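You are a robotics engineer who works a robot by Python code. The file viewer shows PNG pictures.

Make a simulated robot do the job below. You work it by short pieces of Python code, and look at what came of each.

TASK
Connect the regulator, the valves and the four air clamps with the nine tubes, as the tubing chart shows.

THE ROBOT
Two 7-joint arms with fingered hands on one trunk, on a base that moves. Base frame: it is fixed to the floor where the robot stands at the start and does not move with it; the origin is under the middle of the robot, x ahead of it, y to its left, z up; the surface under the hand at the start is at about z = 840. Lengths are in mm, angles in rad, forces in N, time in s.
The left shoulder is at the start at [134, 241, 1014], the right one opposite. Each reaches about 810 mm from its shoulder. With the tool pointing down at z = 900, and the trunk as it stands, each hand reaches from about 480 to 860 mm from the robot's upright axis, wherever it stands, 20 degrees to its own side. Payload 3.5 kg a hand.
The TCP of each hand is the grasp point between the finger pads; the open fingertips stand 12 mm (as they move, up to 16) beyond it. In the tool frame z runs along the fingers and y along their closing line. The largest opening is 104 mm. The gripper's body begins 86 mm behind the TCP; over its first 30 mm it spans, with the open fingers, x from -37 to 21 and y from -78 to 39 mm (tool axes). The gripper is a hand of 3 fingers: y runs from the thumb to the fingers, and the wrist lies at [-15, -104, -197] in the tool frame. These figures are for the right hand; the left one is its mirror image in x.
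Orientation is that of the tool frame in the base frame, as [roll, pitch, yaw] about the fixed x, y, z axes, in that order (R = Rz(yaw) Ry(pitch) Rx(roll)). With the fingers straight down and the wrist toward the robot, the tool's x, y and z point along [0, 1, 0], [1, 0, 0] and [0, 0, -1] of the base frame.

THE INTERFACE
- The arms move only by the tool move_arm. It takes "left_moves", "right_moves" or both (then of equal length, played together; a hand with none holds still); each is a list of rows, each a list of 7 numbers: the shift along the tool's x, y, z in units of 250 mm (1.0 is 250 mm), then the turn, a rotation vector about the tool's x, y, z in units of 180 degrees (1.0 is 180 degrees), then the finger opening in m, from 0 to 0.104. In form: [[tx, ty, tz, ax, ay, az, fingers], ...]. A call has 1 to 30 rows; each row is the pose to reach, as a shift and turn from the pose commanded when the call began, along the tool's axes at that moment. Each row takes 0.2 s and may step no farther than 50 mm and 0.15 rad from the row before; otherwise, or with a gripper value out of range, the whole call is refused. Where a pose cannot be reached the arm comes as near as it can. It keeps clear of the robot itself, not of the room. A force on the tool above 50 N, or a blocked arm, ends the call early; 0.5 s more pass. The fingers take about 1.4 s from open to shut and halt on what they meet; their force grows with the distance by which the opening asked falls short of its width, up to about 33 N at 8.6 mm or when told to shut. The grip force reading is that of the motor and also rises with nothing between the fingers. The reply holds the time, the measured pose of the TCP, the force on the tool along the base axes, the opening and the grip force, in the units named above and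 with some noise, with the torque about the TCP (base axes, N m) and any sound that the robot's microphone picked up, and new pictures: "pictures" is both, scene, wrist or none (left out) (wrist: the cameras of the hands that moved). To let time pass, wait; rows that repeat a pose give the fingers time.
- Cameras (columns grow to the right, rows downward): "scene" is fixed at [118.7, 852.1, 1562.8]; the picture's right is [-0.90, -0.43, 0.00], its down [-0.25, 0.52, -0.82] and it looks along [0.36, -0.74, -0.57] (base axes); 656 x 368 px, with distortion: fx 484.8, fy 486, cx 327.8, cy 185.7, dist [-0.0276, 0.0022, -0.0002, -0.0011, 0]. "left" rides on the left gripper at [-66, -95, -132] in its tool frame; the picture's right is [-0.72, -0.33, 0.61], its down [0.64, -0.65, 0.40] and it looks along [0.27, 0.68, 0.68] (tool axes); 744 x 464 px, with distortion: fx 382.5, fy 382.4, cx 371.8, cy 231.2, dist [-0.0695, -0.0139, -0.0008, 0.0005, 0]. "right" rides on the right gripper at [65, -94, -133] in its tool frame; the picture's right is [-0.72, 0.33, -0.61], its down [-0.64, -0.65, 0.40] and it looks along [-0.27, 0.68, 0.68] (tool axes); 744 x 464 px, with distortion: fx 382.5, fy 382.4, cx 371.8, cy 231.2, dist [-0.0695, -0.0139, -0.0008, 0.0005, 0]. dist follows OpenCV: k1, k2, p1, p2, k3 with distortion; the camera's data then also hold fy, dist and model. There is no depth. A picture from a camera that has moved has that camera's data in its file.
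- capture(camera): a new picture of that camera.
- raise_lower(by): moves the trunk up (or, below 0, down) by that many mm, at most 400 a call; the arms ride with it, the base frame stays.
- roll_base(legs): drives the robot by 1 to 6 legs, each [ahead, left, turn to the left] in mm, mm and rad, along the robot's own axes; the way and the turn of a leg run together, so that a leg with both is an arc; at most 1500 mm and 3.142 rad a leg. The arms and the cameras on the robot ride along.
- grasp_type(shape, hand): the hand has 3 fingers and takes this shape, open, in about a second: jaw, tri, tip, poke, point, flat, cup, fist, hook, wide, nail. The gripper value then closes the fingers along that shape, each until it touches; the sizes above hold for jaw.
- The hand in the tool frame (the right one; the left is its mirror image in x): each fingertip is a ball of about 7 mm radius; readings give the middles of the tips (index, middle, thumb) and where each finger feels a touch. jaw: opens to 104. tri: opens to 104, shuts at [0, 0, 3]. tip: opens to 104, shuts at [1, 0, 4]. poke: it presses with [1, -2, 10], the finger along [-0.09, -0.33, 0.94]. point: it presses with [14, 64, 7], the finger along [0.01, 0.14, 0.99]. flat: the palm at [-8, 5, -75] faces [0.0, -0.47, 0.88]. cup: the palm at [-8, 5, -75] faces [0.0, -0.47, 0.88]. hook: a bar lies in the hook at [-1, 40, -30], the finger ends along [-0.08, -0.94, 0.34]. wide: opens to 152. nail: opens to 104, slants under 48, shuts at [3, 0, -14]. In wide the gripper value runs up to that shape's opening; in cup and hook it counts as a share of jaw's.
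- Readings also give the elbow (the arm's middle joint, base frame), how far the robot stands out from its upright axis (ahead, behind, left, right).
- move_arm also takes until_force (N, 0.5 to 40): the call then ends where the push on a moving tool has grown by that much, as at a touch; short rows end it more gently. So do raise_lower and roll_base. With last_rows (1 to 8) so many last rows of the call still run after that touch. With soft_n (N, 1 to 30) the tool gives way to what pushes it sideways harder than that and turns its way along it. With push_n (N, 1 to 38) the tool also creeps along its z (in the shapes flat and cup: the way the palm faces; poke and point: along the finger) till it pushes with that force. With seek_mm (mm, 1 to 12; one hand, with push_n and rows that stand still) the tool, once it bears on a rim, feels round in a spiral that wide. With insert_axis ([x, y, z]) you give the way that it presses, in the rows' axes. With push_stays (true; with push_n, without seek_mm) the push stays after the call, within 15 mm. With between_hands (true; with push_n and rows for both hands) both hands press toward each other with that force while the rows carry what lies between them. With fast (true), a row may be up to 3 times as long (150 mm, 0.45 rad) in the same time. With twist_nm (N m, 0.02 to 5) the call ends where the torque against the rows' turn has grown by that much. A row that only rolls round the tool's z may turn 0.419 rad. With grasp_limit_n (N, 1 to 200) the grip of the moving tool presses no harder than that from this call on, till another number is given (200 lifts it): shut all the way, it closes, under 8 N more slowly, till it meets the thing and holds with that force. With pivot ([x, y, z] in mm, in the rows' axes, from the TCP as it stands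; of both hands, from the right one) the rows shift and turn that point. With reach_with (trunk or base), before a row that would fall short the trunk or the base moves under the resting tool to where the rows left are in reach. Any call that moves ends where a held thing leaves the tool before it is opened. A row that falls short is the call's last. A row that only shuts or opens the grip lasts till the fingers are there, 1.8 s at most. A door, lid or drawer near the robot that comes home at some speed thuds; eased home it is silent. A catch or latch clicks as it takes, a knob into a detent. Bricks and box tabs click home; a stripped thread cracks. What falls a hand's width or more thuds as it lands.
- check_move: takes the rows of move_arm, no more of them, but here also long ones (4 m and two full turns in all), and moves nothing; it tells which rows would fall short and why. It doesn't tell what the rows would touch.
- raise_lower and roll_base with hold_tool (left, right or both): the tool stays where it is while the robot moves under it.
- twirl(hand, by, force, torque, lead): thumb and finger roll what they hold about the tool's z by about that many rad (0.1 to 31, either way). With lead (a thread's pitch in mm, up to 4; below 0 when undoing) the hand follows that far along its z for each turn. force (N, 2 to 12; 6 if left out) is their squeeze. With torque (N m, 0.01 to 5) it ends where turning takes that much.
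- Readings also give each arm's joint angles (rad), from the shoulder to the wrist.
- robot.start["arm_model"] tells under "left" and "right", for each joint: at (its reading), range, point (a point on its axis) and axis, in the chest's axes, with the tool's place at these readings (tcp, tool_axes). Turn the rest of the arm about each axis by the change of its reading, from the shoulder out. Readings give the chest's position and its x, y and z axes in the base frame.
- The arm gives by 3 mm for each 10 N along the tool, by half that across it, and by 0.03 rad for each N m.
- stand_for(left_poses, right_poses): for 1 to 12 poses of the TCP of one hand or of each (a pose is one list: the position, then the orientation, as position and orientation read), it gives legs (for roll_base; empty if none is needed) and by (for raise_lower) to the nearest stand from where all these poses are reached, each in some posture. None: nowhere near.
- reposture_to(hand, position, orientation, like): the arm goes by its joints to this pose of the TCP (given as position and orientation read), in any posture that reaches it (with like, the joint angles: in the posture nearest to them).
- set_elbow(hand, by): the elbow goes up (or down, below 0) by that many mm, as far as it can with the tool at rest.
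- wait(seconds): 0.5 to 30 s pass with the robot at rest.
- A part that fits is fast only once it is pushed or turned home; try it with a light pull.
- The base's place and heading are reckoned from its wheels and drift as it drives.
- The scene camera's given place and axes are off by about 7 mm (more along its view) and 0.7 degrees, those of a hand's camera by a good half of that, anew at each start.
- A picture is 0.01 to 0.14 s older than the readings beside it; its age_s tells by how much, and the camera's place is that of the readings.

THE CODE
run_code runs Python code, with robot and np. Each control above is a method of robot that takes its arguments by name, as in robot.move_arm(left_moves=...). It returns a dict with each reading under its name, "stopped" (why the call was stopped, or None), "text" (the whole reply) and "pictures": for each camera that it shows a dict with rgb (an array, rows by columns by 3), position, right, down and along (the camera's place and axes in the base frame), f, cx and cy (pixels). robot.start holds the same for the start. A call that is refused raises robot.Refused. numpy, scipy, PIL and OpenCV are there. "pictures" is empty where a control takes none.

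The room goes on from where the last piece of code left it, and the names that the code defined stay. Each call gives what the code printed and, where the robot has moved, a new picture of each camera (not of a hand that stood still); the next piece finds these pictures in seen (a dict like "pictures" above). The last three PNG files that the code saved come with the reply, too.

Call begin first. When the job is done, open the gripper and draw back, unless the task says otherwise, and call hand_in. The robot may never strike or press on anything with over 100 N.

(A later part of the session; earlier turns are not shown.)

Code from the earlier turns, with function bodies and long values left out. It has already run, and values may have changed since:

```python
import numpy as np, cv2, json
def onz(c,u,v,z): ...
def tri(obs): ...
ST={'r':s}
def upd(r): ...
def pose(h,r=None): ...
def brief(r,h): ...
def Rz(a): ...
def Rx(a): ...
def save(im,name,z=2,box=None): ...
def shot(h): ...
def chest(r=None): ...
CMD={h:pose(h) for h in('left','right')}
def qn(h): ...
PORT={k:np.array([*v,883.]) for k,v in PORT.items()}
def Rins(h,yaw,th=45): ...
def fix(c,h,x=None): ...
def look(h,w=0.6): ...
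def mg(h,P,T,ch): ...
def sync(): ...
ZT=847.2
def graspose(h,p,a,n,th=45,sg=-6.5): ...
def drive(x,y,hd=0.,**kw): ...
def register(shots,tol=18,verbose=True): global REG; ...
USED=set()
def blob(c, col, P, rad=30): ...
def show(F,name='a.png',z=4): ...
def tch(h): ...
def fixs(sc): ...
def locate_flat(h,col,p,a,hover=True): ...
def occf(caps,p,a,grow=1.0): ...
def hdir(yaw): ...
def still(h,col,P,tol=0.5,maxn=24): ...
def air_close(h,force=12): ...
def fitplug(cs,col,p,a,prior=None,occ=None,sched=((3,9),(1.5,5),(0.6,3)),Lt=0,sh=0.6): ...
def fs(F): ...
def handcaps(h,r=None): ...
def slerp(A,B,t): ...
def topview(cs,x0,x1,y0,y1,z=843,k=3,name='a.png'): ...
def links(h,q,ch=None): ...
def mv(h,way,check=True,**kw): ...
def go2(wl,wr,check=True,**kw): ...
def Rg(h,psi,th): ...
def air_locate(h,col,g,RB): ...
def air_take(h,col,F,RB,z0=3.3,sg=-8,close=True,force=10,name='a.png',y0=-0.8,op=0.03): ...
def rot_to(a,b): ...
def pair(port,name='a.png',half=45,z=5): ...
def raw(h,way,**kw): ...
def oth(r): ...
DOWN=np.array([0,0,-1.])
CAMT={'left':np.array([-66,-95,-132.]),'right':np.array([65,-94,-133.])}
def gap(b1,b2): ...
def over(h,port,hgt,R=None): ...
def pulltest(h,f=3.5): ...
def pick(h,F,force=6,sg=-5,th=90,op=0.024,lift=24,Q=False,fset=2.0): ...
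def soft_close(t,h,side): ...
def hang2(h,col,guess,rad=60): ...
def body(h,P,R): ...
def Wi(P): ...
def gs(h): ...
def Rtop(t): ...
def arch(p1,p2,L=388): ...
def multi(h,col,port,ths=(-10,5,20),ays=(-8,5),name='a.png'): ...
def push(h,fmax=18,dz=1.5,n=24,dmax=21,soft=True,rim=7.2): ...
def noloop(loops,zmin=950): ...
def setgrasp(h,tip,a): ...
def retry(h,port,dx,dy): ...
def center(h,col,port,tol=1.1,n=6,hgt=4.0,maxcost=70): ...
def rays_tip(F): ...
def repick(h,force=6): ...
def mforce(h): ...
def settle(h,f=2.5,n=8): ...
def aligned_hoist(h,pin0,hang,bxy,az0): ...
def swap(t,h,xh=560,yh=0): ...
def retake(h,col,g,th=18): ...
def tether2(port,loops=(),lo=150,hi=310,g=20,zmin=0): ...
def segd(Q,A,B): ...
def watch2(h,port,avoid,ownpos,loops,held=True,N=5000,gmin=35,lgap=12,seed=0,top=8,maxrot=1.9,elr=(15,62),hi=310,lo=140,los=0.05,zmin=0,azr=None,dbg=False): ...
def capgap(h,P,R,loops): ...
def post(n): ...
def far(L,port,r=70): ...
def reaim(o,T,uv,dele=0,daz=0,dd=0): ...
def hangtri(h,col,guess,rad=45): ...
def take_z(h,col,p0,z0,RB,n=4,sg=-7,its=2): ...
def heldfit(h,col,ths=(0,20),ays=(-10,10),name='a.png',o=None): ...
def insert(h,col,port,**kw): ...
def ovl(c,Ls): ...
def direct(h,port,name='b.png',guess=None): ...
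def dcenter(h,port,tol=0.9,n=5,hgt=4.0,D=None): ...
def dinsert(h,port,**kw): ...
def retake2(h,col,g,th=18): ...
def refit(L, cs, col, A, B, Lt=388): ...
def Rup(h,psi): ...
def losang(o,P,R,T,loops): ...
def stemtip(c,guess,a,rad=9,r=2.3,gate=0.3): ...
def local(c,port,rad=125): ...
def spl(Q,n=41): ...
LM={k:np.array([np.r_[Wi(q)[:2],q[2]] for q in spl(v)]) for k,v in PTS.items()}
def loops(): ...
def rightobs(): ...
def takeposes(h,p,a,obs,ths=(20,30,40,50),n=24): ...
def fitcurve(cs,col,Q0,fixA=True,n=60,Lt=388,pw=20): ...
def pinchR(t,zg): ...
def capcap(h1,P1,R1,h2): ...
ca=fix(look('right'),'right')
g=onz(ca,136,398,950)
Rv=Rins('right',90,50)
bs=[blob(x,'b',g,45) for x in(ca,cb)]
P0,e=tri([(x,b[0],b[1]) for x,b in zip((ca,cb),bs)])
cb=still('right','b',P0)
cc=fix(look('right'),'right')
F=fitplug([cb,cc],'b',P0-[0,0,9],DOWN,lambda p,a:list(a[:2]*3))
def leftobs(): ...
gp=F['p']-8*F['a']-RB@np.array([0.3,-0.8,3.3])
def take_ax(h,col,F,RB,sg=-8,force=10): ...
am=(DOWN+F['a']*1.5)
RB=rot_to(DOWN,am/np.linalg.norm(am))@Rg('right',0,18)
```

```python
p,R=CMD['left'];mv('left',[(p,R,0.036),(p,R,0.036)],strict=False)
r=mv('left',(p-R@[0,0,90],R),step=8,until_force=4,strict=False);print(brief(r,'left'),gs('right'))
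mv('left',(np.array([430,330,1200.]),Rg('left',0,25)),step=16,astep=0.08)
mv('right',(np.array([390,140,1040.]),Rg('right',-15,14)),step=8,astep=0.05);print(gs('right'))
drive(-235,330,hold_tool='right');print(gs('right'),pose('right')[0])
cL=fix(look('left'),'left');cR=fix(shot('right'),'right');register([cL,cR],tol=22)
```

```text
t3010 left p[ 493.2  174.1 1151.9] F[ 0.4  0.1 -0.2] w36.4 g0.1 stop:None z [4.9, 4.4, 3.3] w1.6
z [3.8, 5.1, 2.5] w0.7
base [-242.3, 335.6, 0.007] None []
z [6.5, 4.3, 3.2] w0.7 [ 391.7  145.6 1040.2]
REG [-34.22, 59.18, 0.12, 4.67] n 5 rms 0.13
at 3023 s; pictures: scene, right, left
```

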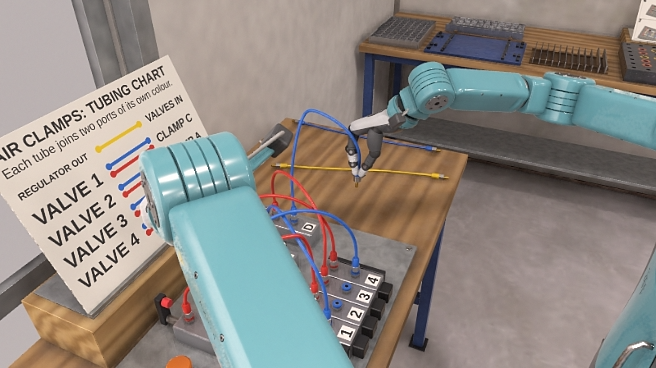

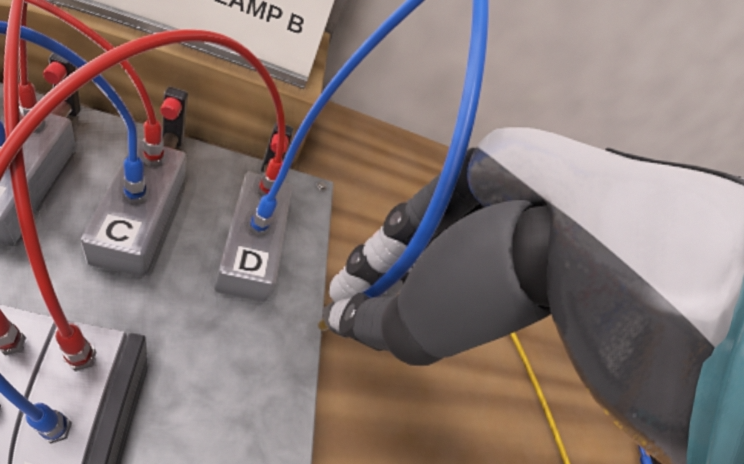

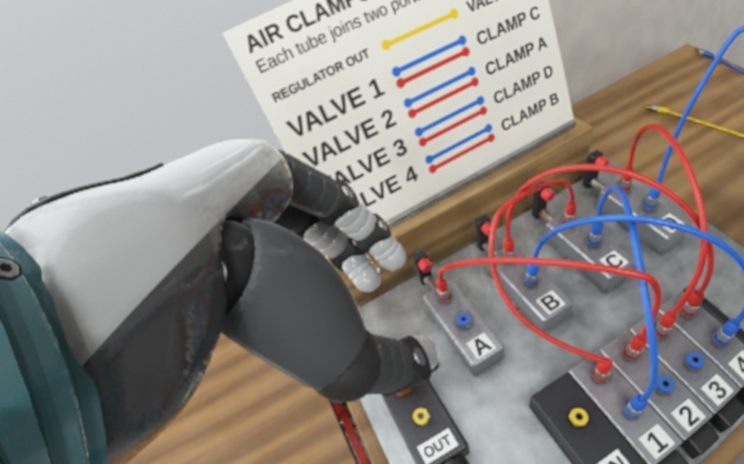

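```python
h,o,port,col='right','left','b3','b';print(tch(h),ST['r']['right_fingertips'])
Fh=heldfit(h,col,ths=(0,12),ays=(-10,0));setgrasp(h,[-3,-4,40],[-5,-7,56.5]);LOOPS=loops()
for psi in(-45,-30,-15,0):
    gp,gR=over(h,port,-5,Rup(h,psi));print(psi,capgap(h,gp,gR,LOOPS),mg(h,gp,gR,chest()))
gp,gR=over(h,port,22,Rup(h,-20))
WP=watch2(o,port,body(h,gp,gR),gp+gR@CAMT[h],LOOPS+[post(n) for n in USED],held=False,N=9000,lgap=15,los=0.05,top=10,elr=(18,55),dbg=True)
```

```text
t3023 [[5.0, 2.0, 4.4], [-6.2, 7.3, 5.4], [1.1, -3.9, 2.4]] g10.3 w0.7 T[-0.02, 0.01, -0.01] [[8.0, 1.8, 2.3], [-9.0, 10.6, 4.9], [1.5, -9.1, 2.7]]
0 -10 cost 11 [-2.8  1.8 16.6] [-5.6 -1.7 57. ]
0 0 cost 5 [-2.8  1.8 16.6] [-5.6 -1.3 57. ]
12 -10 cost 36 [-1.8  0.8  9.7] [ -1.6 -11.2  56.2]
12 0 cost 6 [-2.8  1.9 16.8] [-5.7 -1.3 57. ]
-45 [81, 41, 35, 18, 0, 46] 0.27
-30 [86, 54, 35, 13, -3, 47] 0.36
-15 [84, 64, 32, 10, -7, 43] 0.50
0 [82, 66, 31, 9, -11, 38] 0.73
1723 {'g': 20482, 'los': 1530, 'l': 7635, 'occ': 31, 'ik': 165}
[242.7 374.4 942.9] z [ 0.8  0.2 -0.6] y [0.2 0.8 0.6] [0.6 0.2] el 21 az -152 d 200 mm 0.14 gap 49 lg 44 bl 63 los 0.19 sc 2.4
[239.2 369.4 925.7] z [ 0.8  0.2 -0.5] y [0.1 0.8 0.5] [0.6 0.2] el 19 az -152 d 200 mm 0.12 gap 56 lg 49 bl 65 los 0.19 sc 2.4
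[236.  390.2 922. ] z [ 0.9  0.1 -0.5] y [0.1 0.9 0.4] [0.7 0.3] el 23 az -162 d 200 mm 0.18 gap 71 lg 46 bl 56 los 0.20 sc 2.4
[201.5 313.9 840.6] z [ 0.6 -0.3 -0.7] y [ 0.2  0.9 -0.3] [ 0.8 -0.4] el 23 az -164 d 200 mm 0.15 gap 75 lg 113 bl 55 los 0.20 sc 2.5
[221.8 306.2 898.5] z [ 0.5 -0.2 -0.8] y [0.5 0.8 0.1] [ 0.2 -0.2] el 29 az -153 d 230 mm 0.25 gap 62 lg 77 bl 57 los 0.17 sc 2.6
[239.7 278.2 887.3] z [ 0.5 -0.4 -0.8] y [ 0.3  0.9 -0.2] [ 0.2 -0.3] el 39 az -144 d 200 mm 0.16 gap 40 lg 57 bl 54 los 0.19 sc 2.6
[217.1 392.6 912.6] z [ 0.9 -0.  -0.5] y [0.2 0.9 0.4] [0.7 0.2] el 18 az -171 d 230 mm 0.32 gap 89 lg 64 bl 55 los 0.17 sc 2.8
[198.8 330.4 852.8] z [ 0.7 -0.5 -0.6] y [ 0.5  0.9 -0.2] [ 0.6 -0.3] el 19 az -175 d 230 mm 0.35 gap 90 lg 106 bl 51 los 0.17 sc 3.0
[236.3 407.8 913.8] z [ 0.5 -0.1 -0.9] y [0.8 0.3 0.5] [ 0.4 -0.3] el 18 az 178 d 230 mm 0.37 gap 45 lg 44 bl 48 los 0.17 sc 3.0
[232.5 407.4 911.1] z [ 0.5 -0.1 -0.8] y [0.8 0.4 0.4] [ 0.5 -0.2] el 20 az 178 d 230 mm 0.38 gap 51 lg 48 bl 47 los 0.17 sc 3.1
at 3024 s; pictures: scene, a.png
```

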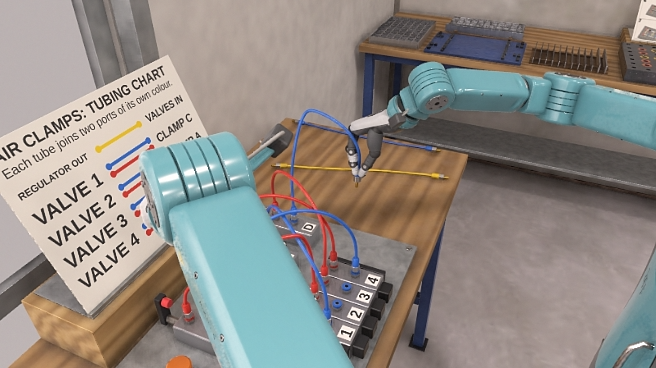

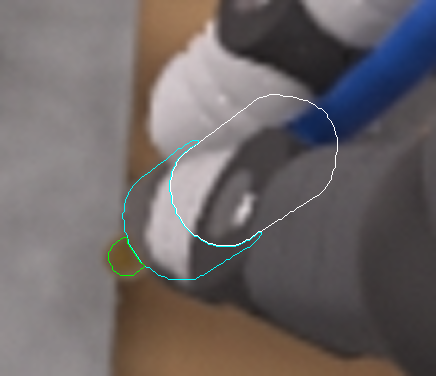

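```python
setgrasp(h,[-5.3,1.2,41.5],[-5.6,-1.5,57]);gp,gR=over(h,port,22,Rup(h,-10))
WP=watch2(o,port,body(h,gp,gR),gp+gR@CAMT[h],LOOPS+[post(n) for n in USED],held=False,N=20000,lgap=15,los=0.04,top=10,elr=(18,50),azr=(50,125),zmin=960,dbg=True)
```

```text
920 {'t': 6692, 'l': 4252, 'g': 2148, 'los': 552, 'ik': 117}
[427.7 416.6 980.7] z [ 0.4 -0.5 -0.8] y [ 0.2 -0.7  0.6] [ 0.7 -0.3] el 21 az 97 d 230 mm 0.66 gap 76 lg 19 bl 49 los 0.04 sc 3.5
[422.  419.6 984. ] z [ 0.6 -0.3 -0.7] y [ 0.3 -0.7  0.6] [ 0.8 -0.4] el 20 az 108 d 200 mm 0.96 gap 63 lg 17 bl 45 los 0.15 sc 3.6
[ 371.9  443.3 1024.5] z [ 0.6 -0.5 -0.6] y [ 0.1 -0.7  0.7] [ 0.8 -0.1] el 20 az 113 d 260 mm 0.90 gap 74 lg 26 bl 44 los 0.14 sc 4.0
[ 355.4  455.9 1011.3] z [ 0.6 -0.5 -0.6] y [ 0.3 -0.6  0.7] [ 0.8 -0.1] el 18 az 121 d 260 mm 0.82 gap 68 lg 30 bl 43 los 0.15 sc 4.0
[352.  463.7 999.3] z [ 0.7 -0.3 -0.7] y [ 0.4 -0.7  0.6] [ 0.6 -0.3] el 20 az 124 d 260 mm 0.71 gap 59 lg 27 bl 40 los 0.15 sc 4.2
[ 429.4  503.4 1053.5] z [ 0.5 -0.5 -0.7] y [-0.2 -0.8  0.5] [ 0.6 -0.4] el 22 az 90 d 350 mm 0.69 gap 151 lg 31 bl 52 los 0.06 sc 4.3
[ 375.1  422.2 1012.8] z [ 0.2 -0.7 -0.6] y [ 0.6 -0.4  0.7] [0.7 0.3] el 30 az 111 d 260 mm 0.79 gap 58 lg 25 bl 35 los 0.12 sc 4.5
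[405.8 522.  982.1] z [-0.2 -0.7 -0.7] y [ 0.9 -0.4  0.1] [0.7 0.1] el 31 az 90 d 350 mm 0.37 gap 164 lg 30 bl 44 los 0.07 sc 4.6
[ 390.9  472.2 1010.2] z [ 0.3 -0.5 -0.8] y [ 0.5 -0.6  0.6] [ 0.8 -0.1] el 29 az 107 d 290 mm 1.01 gap 110 lg 22 bl 38 los 0.07 sc 4.8
[ 426.5  502.2 1036.5] z [ 0.2 -0.5 -0.9] y [ 0.3 -0.8  0.5] [ 0.7 -0.2] el 30 az 92 d 350 mm 0.52 gap 153 lg 34 bl 44 los 0.05 sc 4.8
at 3024 s; pictures: none, as the robot has not moved
```

```python
w=WP[2];B3=PORT['b3']
for q in([335,215,1075],[295,280,1080],[B3[0]-30,B3[1]+4,1040],[B3[0]-22,B3[1]+2,990],gp+[-15,0,3]):
    r=mv(h,(np.array(q,float),gR),step=8,astep=0.05);print(gs(h),r['right_contact_force'],end=' | ')
mv(o,[(w['P']+[-20,70,110],slerp(CMD[o][1],w['R'],.7),0.012),(w['P']+[0,5,5],w['R'])],step=14,astep=0.08)
cL=fix(look('left'),'left');cR=fix(shot('right'),'right');register([cL,cR],tol=12)
F=multi(h,col,port,ths=(0,12),ays=(-8,3));D=direct(h,port)
```

```text
z [5.8, 4.9, 2.8] w0.7 [0.3, 0.1, -0.5] | z [5.6, 5.2, 3.0] w0.6 [0.1, -0.9, -0.1] | z [6.2, 4.6, 3.0] w0.6 [-0.7, 0.2, 0.0] | z [4.8, 5.1, 2.7] w0.6 [-0.4, -0.5, 0.4] | z [5.3, 4.8, 2.6] w0.6 [0.6, -0.3, -0.9] | REG [-32.65, 59.82, -1.09, 4.72] n 6 rms 0.79
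0 -8 cost 13 [-4.5  1.  38.3] [-5.9 -1.7 57. ] [0.4, 0.61]
0 3 cost 13 [-4.6  1.  38.3] [-6.  -1.6 57. ] [0.4, 0.61]
12 -8 cost 13 [-4.5  1.  38.3] [-6.  -1.6 57. ] [0.4, 0.61]
12 3 cost 12 [-4.6  1.  38.3] [-6.  -1.6 57. ] [0.4, 0.61]
direct tip-port [-17.2   1.6  28.8] res [0.0, 0.0] [[0.42, 3.79, 3.24], [0.62, 4.76, 11.61]] [2, 2] tool tip [-4.2  0.6 38.4]
at 3042 s; pictures: scene, right, left, a.png, b.png
```

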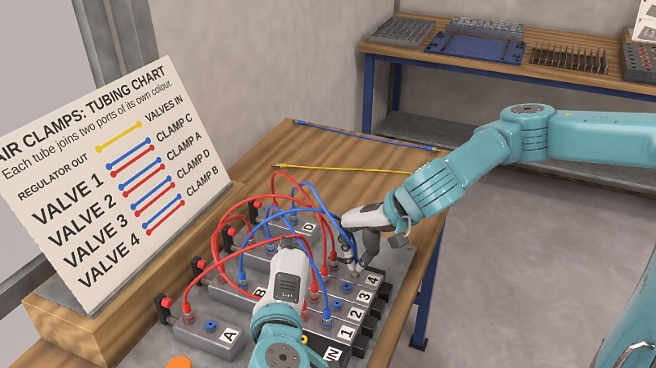

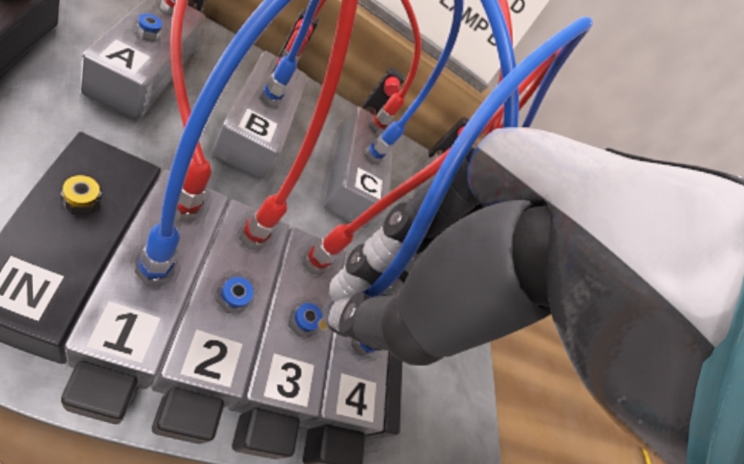

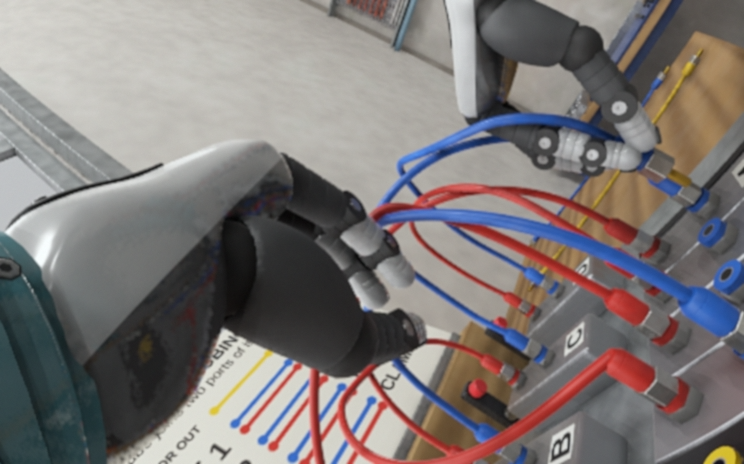

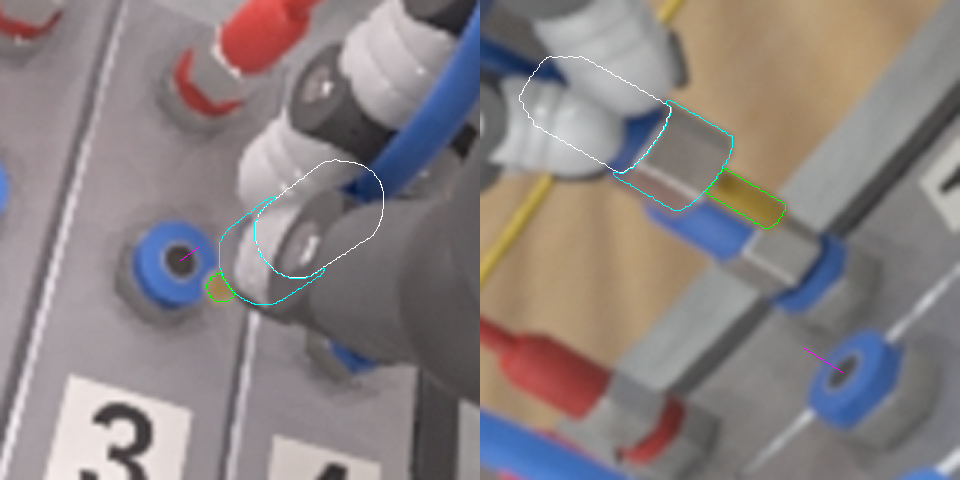

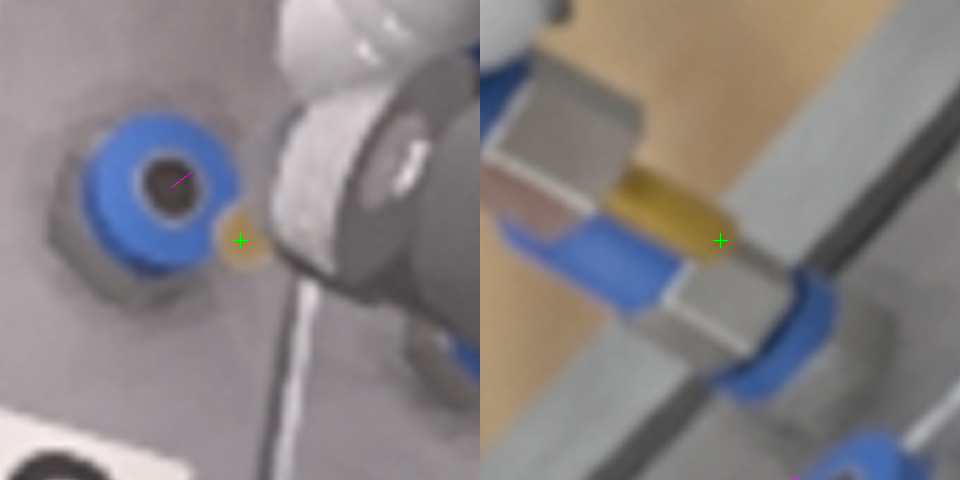

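```python
ok=insert(h,col,port,hgt=5,tol=1.0);print(ok,gs('right'))
```

```text
tip-port [-17.1   1.4  29.1] tilt [-0.1 -0.4] cost 14 off [0.1, 0.1] b [0.39, 0.61] [2, 2] tool [-1.7  1.6 13.4] [-6.1 -1.5 57. ]
tip-port [-0.5 -3.2  4.6] tilt [-0.5 -0.7] cost 15 off [0.1, 0.2] b [0.18, 0.57] [1, 1] tool [-1.4  2.4 13.3] [-6.4 -1.8 56.9]
tip-port [-0.7 -0.6  4.9] tilt [-1.3 -0.8] cost 12 off [0.0, 0.0] b [0.22, 0.59] [1, 1] tool [-2.1  2.1 14. ] [-6.6 -2.5 56.9]
depth 0.1 [-1.   0.3] [0.7, -1.1, 0.7]
False z [5.6, 6.1, 3.2] w0.6
at 3053 s; pictures: scene, right, b.png, a.png
```

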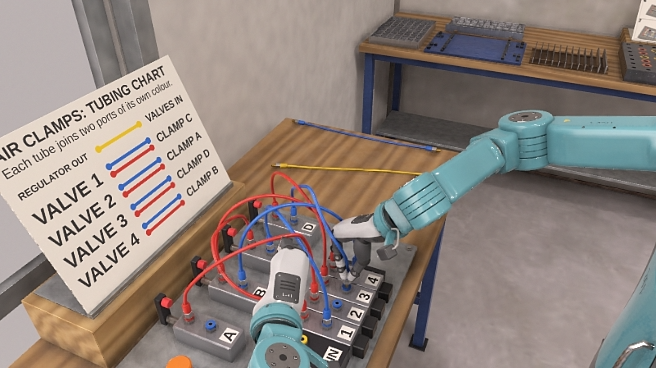

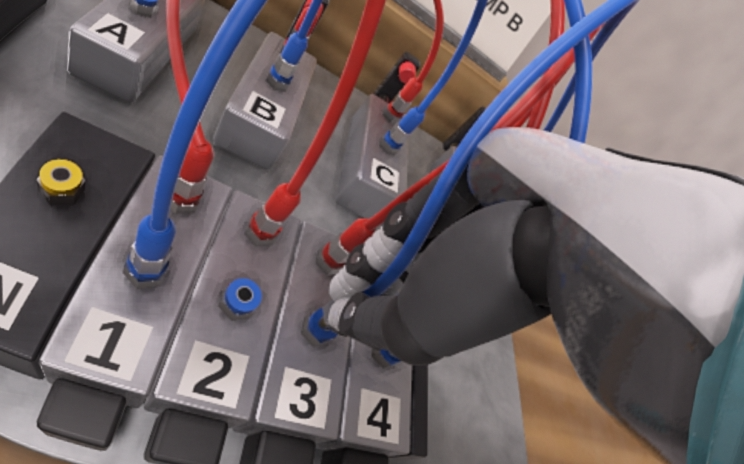

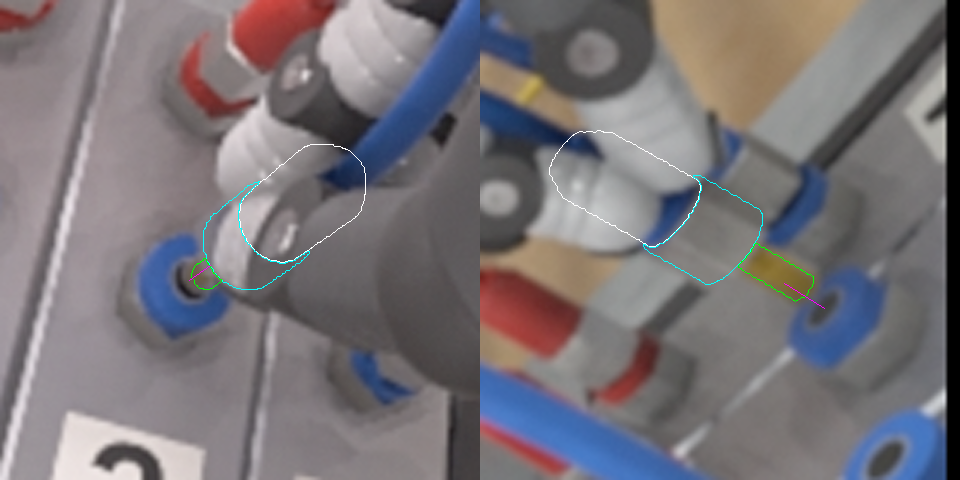

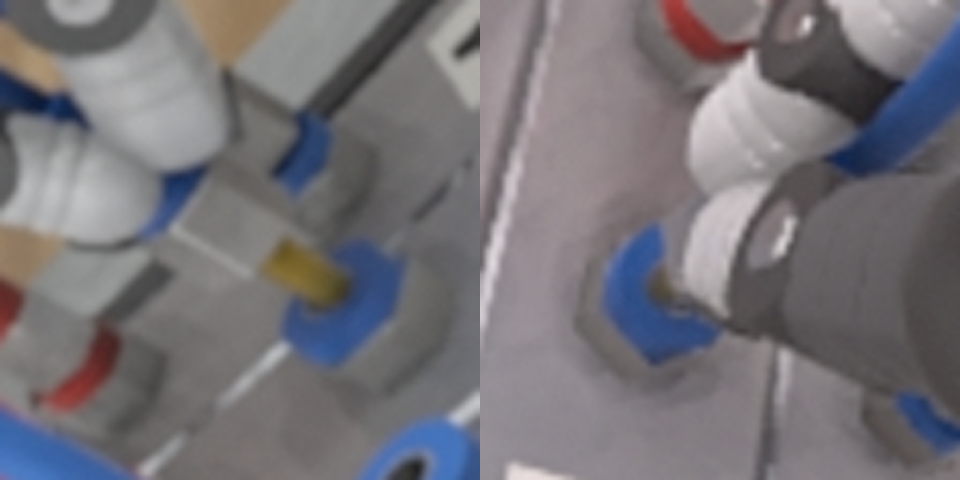

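```python
ok=push(h)
if ok: ok=pulltest(h)
pair(port,half=30);print(ok)
```

```text
d0.2 F2.3  | d0.5 F3.8  | d3.1 F2.6  | d3.5 F3.8  | d6.3 F3.5  | d7.1 F3.5  | d8.5 F5.2  | d8.8 F6.5  | d9.1 F6.1  | d10.0 F7.7  | d9.3 F9.9  | d12.0 F11.3  | d13.4 F10.1  | d14.8 F9.7 ['heard: snap'] | t3063 [[5.0, 2.0, 3.5], [-6.0, 6.6, 8.3], [1.1, -4.1, 3.2]] g9.8 w1.2 T[-0.05, -0.09, 0.0]
pull [1.36, 1.85, -6.1] rise 2.7 True
True
at 3070 s; pictures: scene, right, a.png
```

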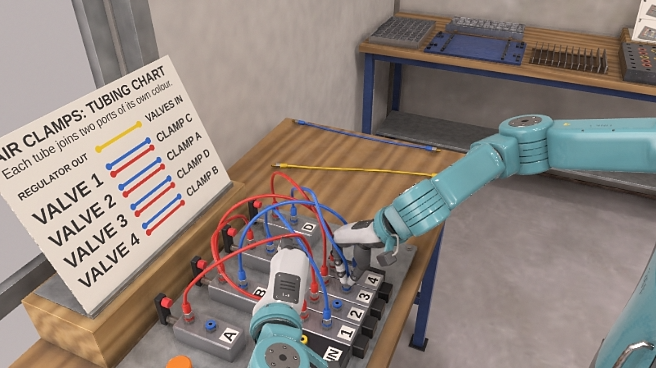

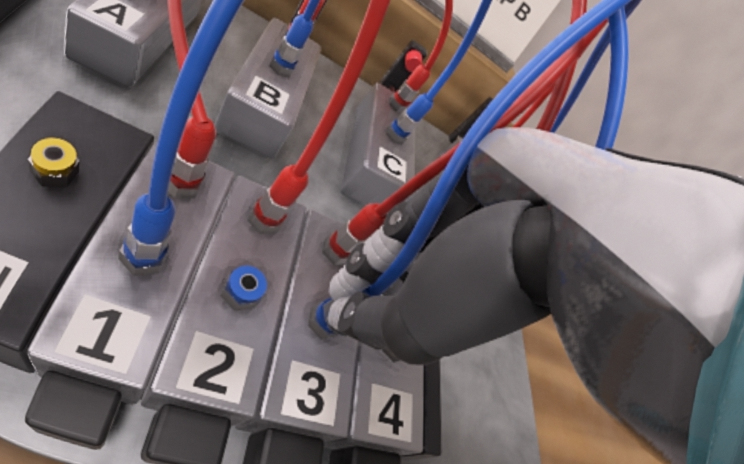

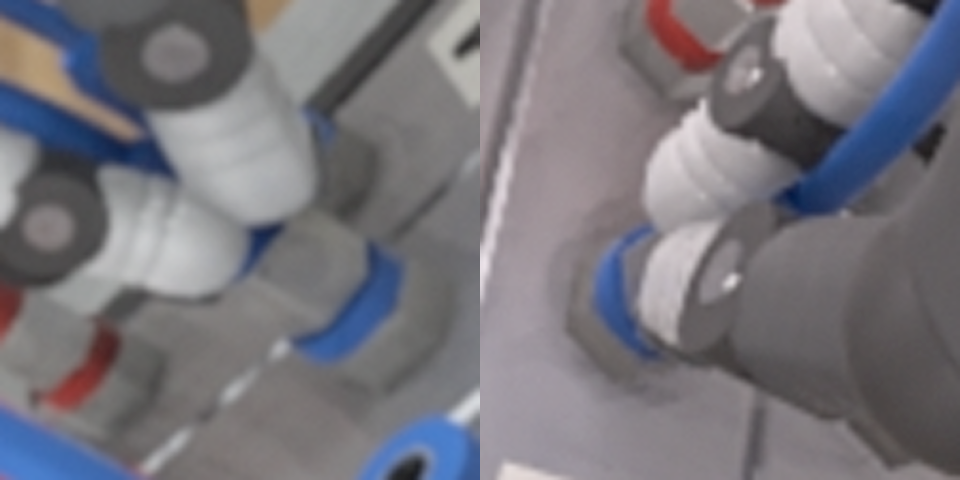

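```python
USED.add('b3')
def backout(h,offs,op=0.028,f=4):
    p,R=CMD[h];mv(h,[(p,R,op),(p,R,op)],strict=False);mv(h,(p+[0,0,10],R),step=5)
    for d in offs:
        r=mv(h,(p+np.array(d,float),R),step=5,until_force=f,strict=False);e=np.linalg.norm(pose(h)[0]-p-d)
        if e>6: print('stopped early',d,brief(r,h));return False
    print(brief(r,h),oth(r));return True
ok=backout(h,[[-3,-18,26],[-25,-22,48],[-60,-22,100],[-85,-25,190]])
p,R=CMD[o];mv(o,[(p+[-20,50,50],R),(np.array([330,540,1190.]),Rg('left',0,25))],step=14,astep=0.08)
cL=fix(look('left'),'left')
```

```text
t3082 right p[ 236.9  292.3 1116.9] F[0.  0.7 0.4] w27.9 g0.0 stop:None []
at 3088 s; pictures: scene, right, left
```

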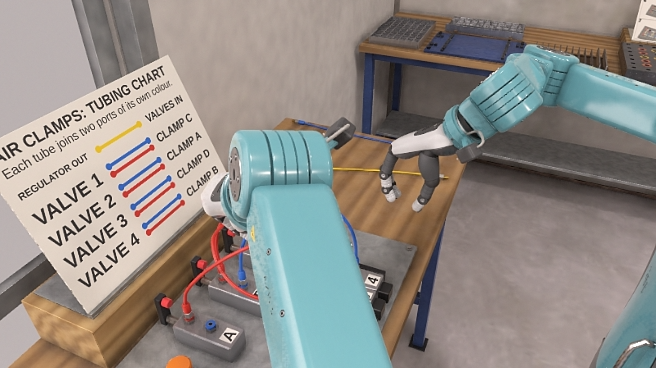

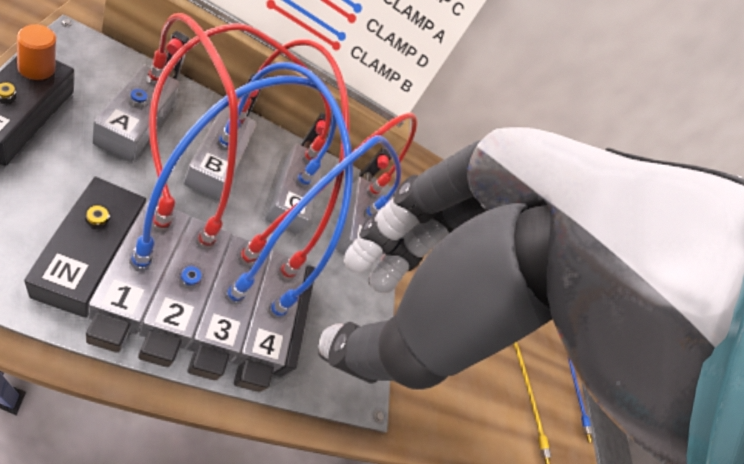

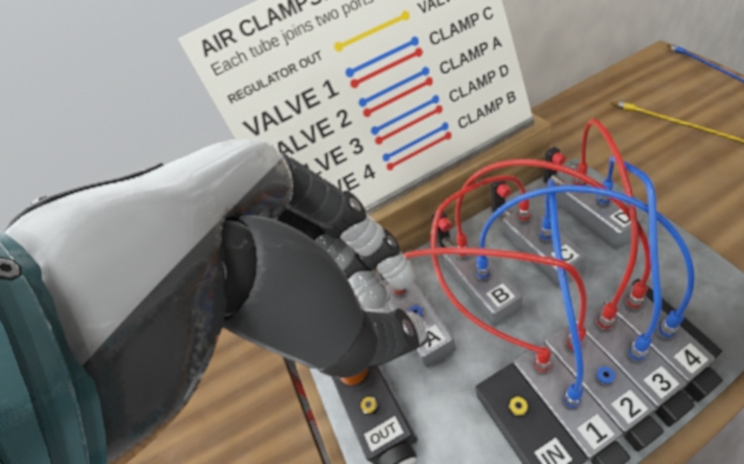

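```python
LM['Db']=np.array([np.r_[Wi(q)[:2],q[2]] for q in arch('Db','b3')])
go2((np.array([330,560,1190.]),Rg('left',0,15)),(np.array([290,60,1170.]),Rg('right',0,15)),step=20,astep=0.1)
drive(-200,0);drive(-150,-615)
cL=fix(look('left'),'left');topview([cL],250,870,-450,-50,k=1.3)
```

```text
base [-192.2, -4.4, 0.009] None []
base [-153.6, -609.3, 0.016] None []
at 3098 s; pictures: scene, right, left, a.png
```

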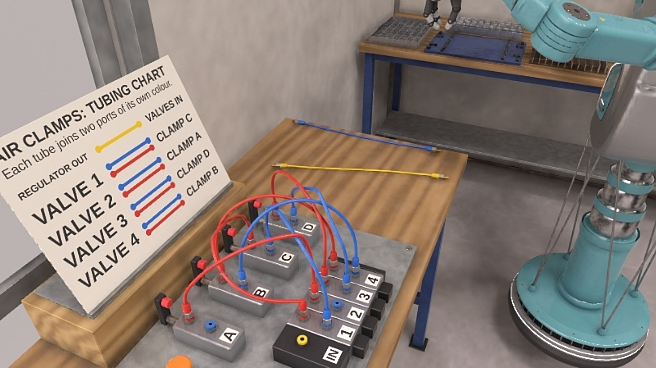

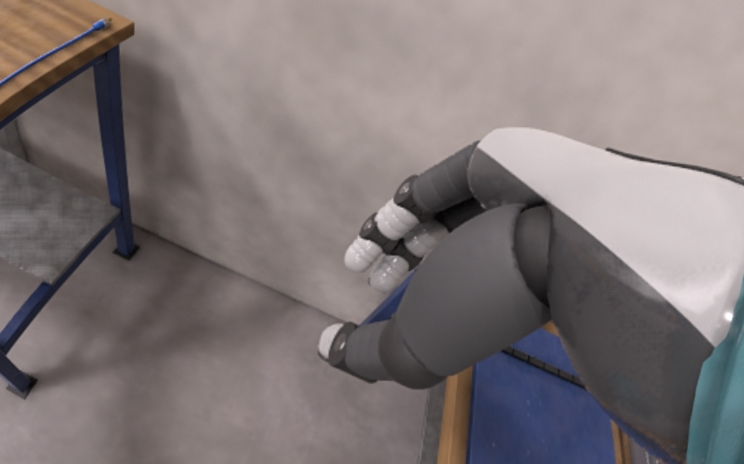

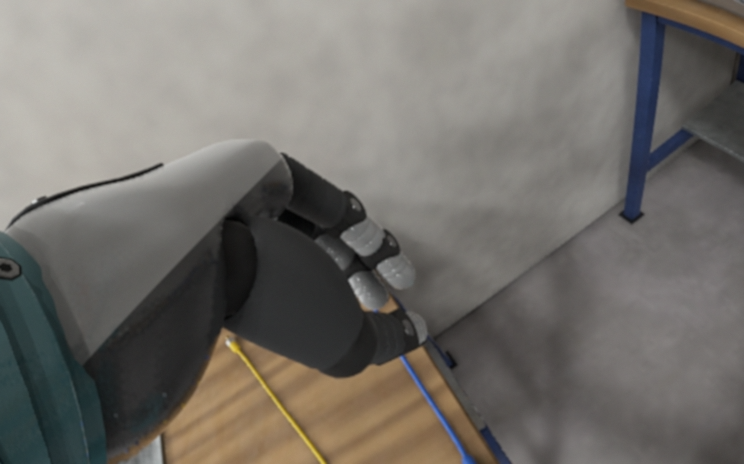

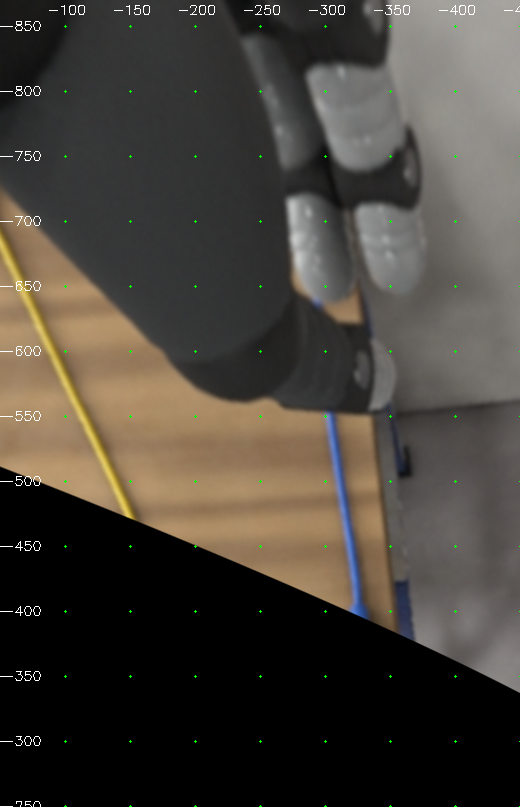

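```python
pg=np.array([385,-328,ZT]);gp,gR=graspose('left',pg,hdir(186),DOWN,90,-5);print(mg('left',gp,gR,chest()))
mv('left',(gp-gR@[-30,25,150],gR,0.03),step=20,astep=0.1)
cR=fix(shot('right'),'right');b=blob(cR,'b',np.array([820,-290,ZT]),40);far4=onz(cR,b[0],b[1],ZT+1);print('far',far4)
F=locate_flat('left','b',pg,hdir(186));show(F,'b.png')
c=fix(shot('left'),'left');topview([c],330,530,-400,-230)
```

```text
0.39
far [ 814.3 -271.7  848.2]
p[ 386.7 -327.1  847.3] a[-56.9  -6.9  -0. ] cost 7.5 off[0.0] dr[0.1] b[0.73]
at 3104 s; pictures: scene, left, b.png, a.png
```

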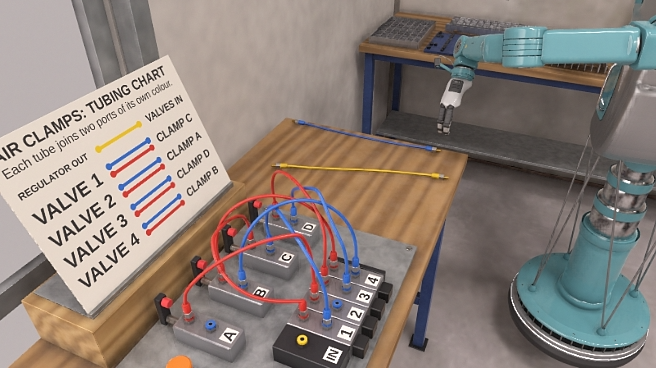

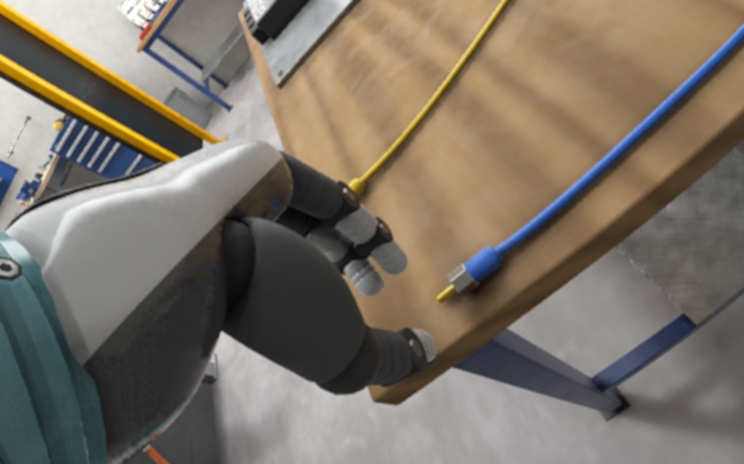

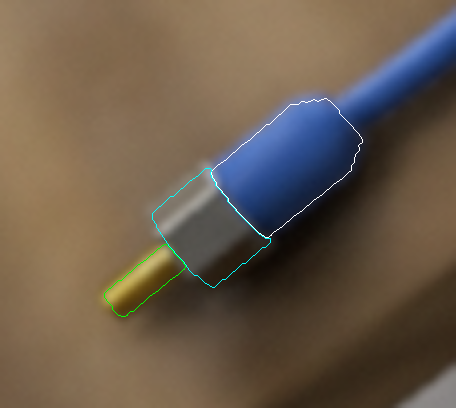

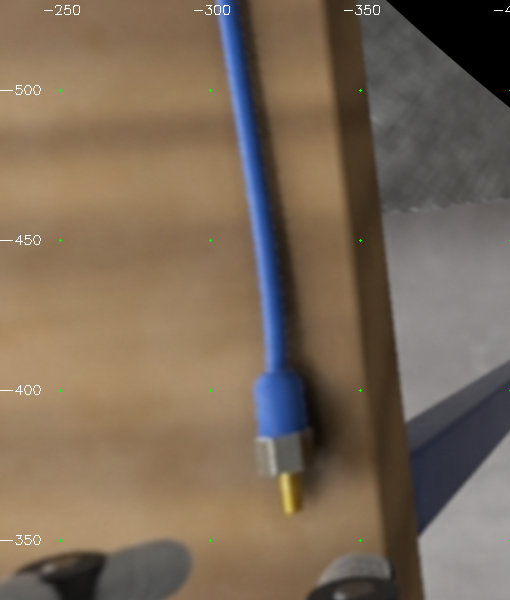

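```python
Fs_=dict(F);Fs_['p']=F['p']+[0,2.5,0]
T=pick('left',Fs_);assert T is not None
p,R=CMD['left'];mv('left',(p+[-2,50,0],Rz(-7)@R),step=8)
for k in range(3):
    Fi=np.array(ST['r']['left_fingertips']);d=T[:,2]-Fi[:,2];print(d)
    if max(d[0],d[2])<1.5 and np.nanmean(T[:,2])<5.2: break
    T=repick('left')
```

```text
t3109 left p[ 390.4 -322.7  852.1] F[0.3 0.  1.4] w25.3 g0.0 s [ 391.2 -323.5  850.8]
z 852.4 F 1.0 --o | z 851.7 F 3.4 o-o | 
t3112 left p[ 391.9 -322.4  850.7] F[ 0.  -0.3  2.3] w16.6 g6.
touch  [[-8.0, 7.0, 4.1], [8.0, 7.2, 5.1], [-0.1, -7.2, 3.5]] tips [[-8.6, 13.2, 3.2], [8.7, 12.9, 3.8], [-0.4, -13.2, 2.4]] w 16.3 16.3
[0.9 1.3 1.1]
at 3117 s; pictures: scene, left
```

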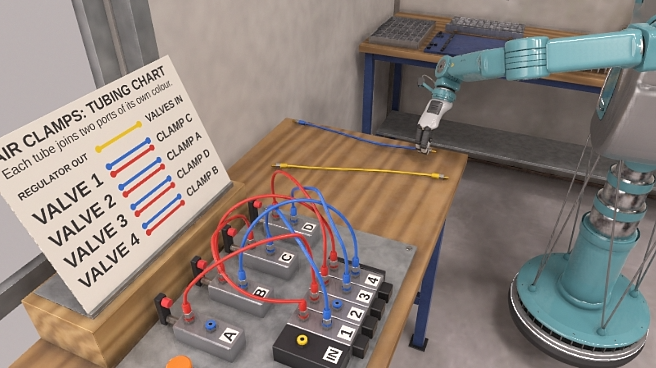

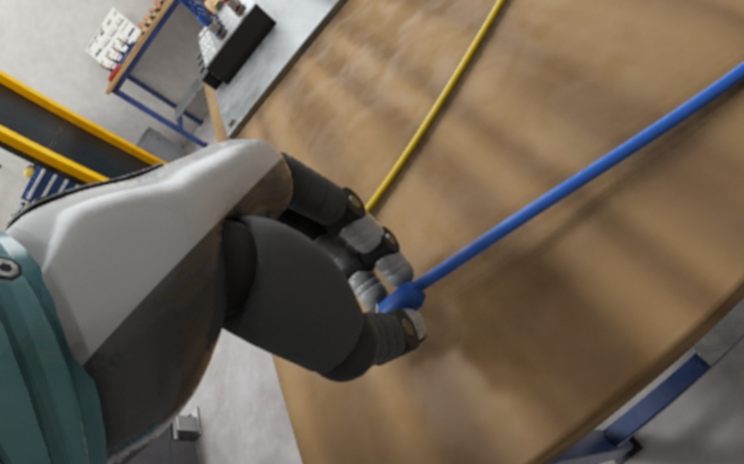

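```python
aligned_hoist('left',(816,-271),(560,-230),(-110,-300),0)
mv('right',([470,-440,1120],Rins('right',85,45)),step=20,astep=0.1)
P,R=pose('left');top=P+R@[-15,-1,4];c,g=hang2('right','b',top-[0,0,400],40);print(top,g,gs('left'))
```

```text
z [4.9, 4.9, 3.8] w13.1 | z [5.4, 5.0, 4.5] w13.5 | base [-103.2, -293.2, 0.002] None []
z [6.6, 5.1, 5.3] w10.8 | z [6.2, 4.7, 4.6] w10.5 | z [6.6, 4.9, 4.4] w9.9 | z [6.6, 5.6, 5.0] w9.8 | z [5.6, 4.9, 5.2] w9.8
[ 562.  -219.1 1350.5] [ 575.6 -230.3  958. ] z [6.3, 5.1, 5.8] w9.5
at 3158 s; pictures: scene, right, left
```

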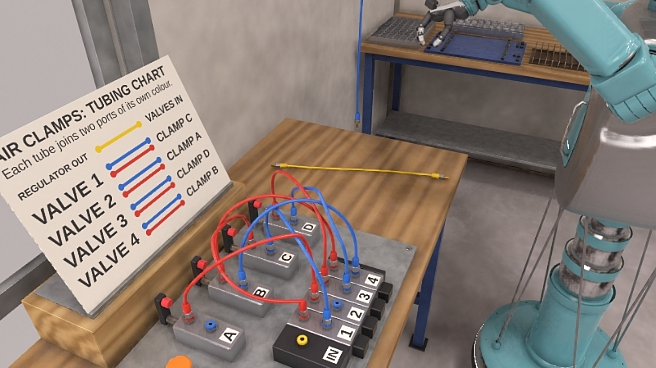

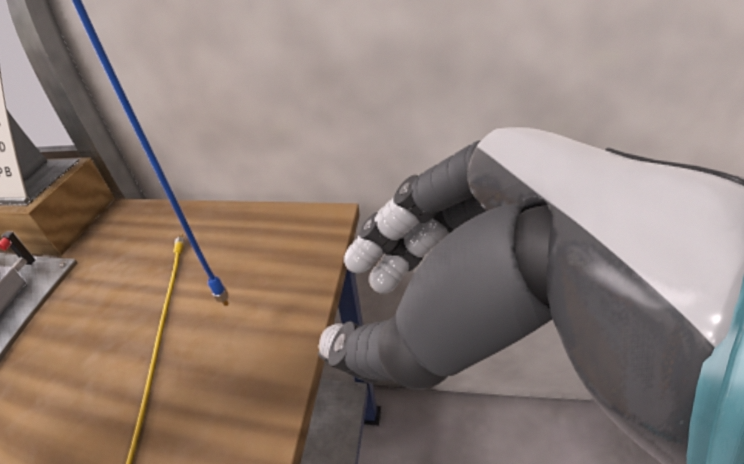

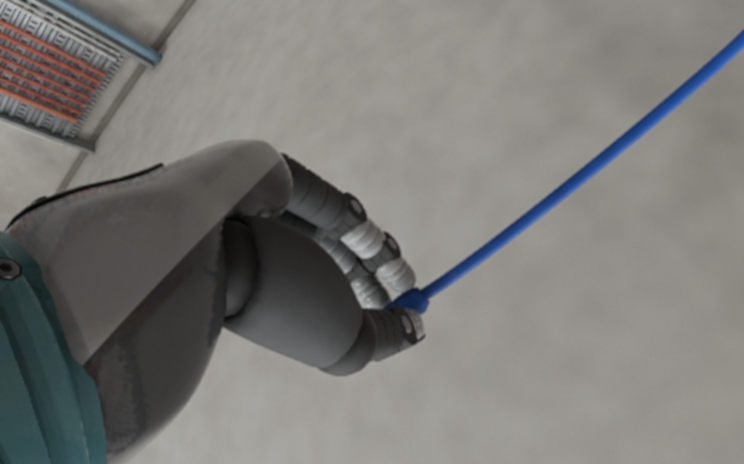

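```python
g=np.array([568,-226,944.]);RB=Rg('right',0,20)
F=air_locate('right','b',g,90);print(gs('left'));F2=air_take('right','b',F,RB,close=False);print(gs('left'))
cst,e=take_z('right','b',F2['p'],F['p'][2],RB,n=1,sg=-7.5)
if cst<15 and np.linalg.norm(e)<3.5: soft_close('right','left',1)
```

```text
hang [0.2, 0.2] p[ 583.4 -224.4  939. ] a[  0.1   0.2 -57.3] cost 4.5 off[0.1, 0.1] dr[-0.4 -0.5] b[0.61, 0.66]
z [5.7, 4.8, 4.7] w9.5
  > ['heard: thud', 'stopped in row 1 (left hand): the held thing left the tool; the commanded pose is now the measured one']
  ! right 5.4 0.003 stopped in row 1 (left hand): the held thing left the tool; the commanded pose is now the measured one [ 582.9 -264.3  951.4] [1.415, -0.042, -1.344, 0.637, 1.011, -0.801, 0.873]
Traceback (most recent call last):
  File "code96", line 7, in air_take
    mv(h,[(gp-n*75+[0,0,10],RB,op),(gp-n*40,RB)]);servo(h,gp-n*40,RB,1.5,1);c3=still(h,col,F['p']+[0,0,10])
                                                  ~~~~~^^^^^^^^^^^^^^^^^^^^
  File "code56", line 27, in servo
    mv(h,(CMD[h][0]+e,E@CMD[h][1]),quiet=True)
    ~~^^^^^^^^^^^^^^^^^^^^^^^^^^^^^^^^^^^^^^^^
  File "code79", line 12, in mv
    r=_mv(h,way,**kw);m=clear(h,qn(h))
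  File "code56", line 17, in mv
    if strict: raise RuntimeError('move fell short')
               ^^^^^^^^^^^^^^^^^^^^^^^^^^^^^^^^^^^^^
RuntimeError: move fell short
at 3167 s; pictures: scene, right, left
```

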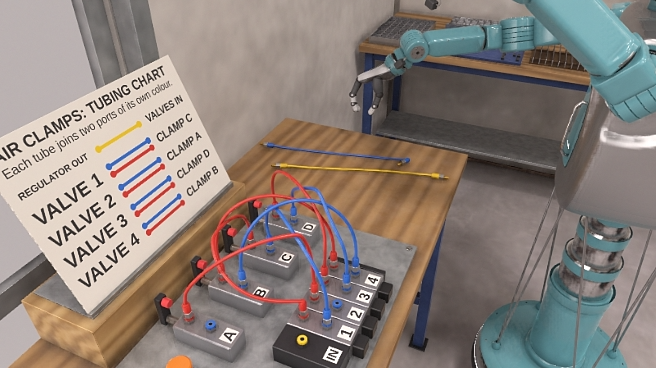

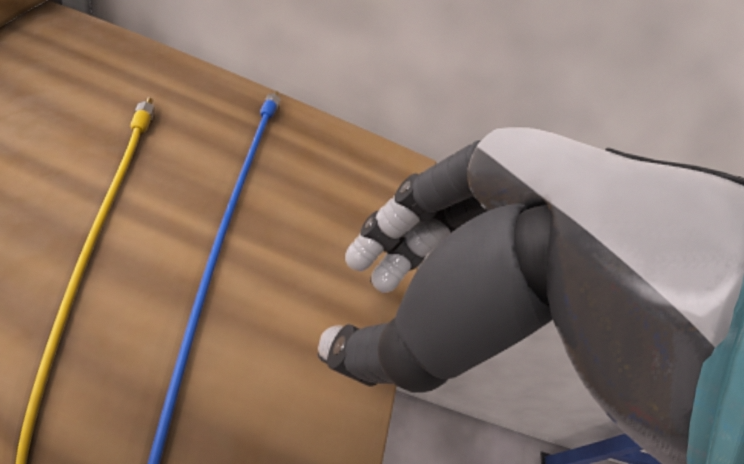

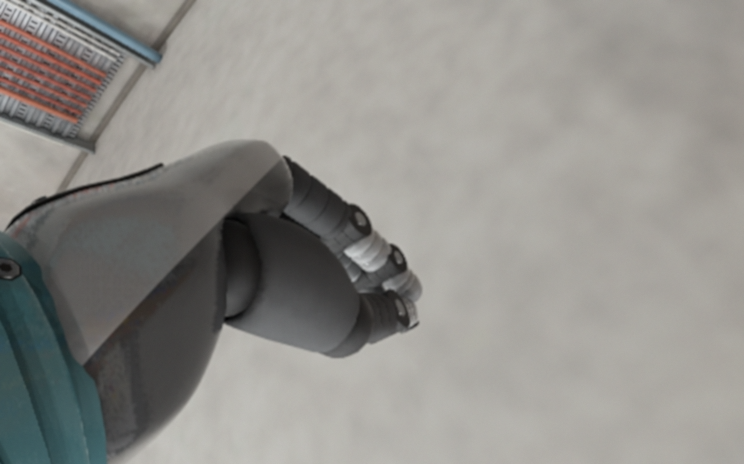

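```python
sync();go2((np.array([480,-20,1200.]),Rg('left',0,25)),(np.array([440,-300,1050.]),Rg('right',0,10)),step=16,astep=0.08)
cR=fix(look('right'),'right');sc=fixs(shot('scene'));topview([cR],280,880,-360,0,k=1.6)
```

```text
at 3174 s; pictures: scene, right, left, a.png
```

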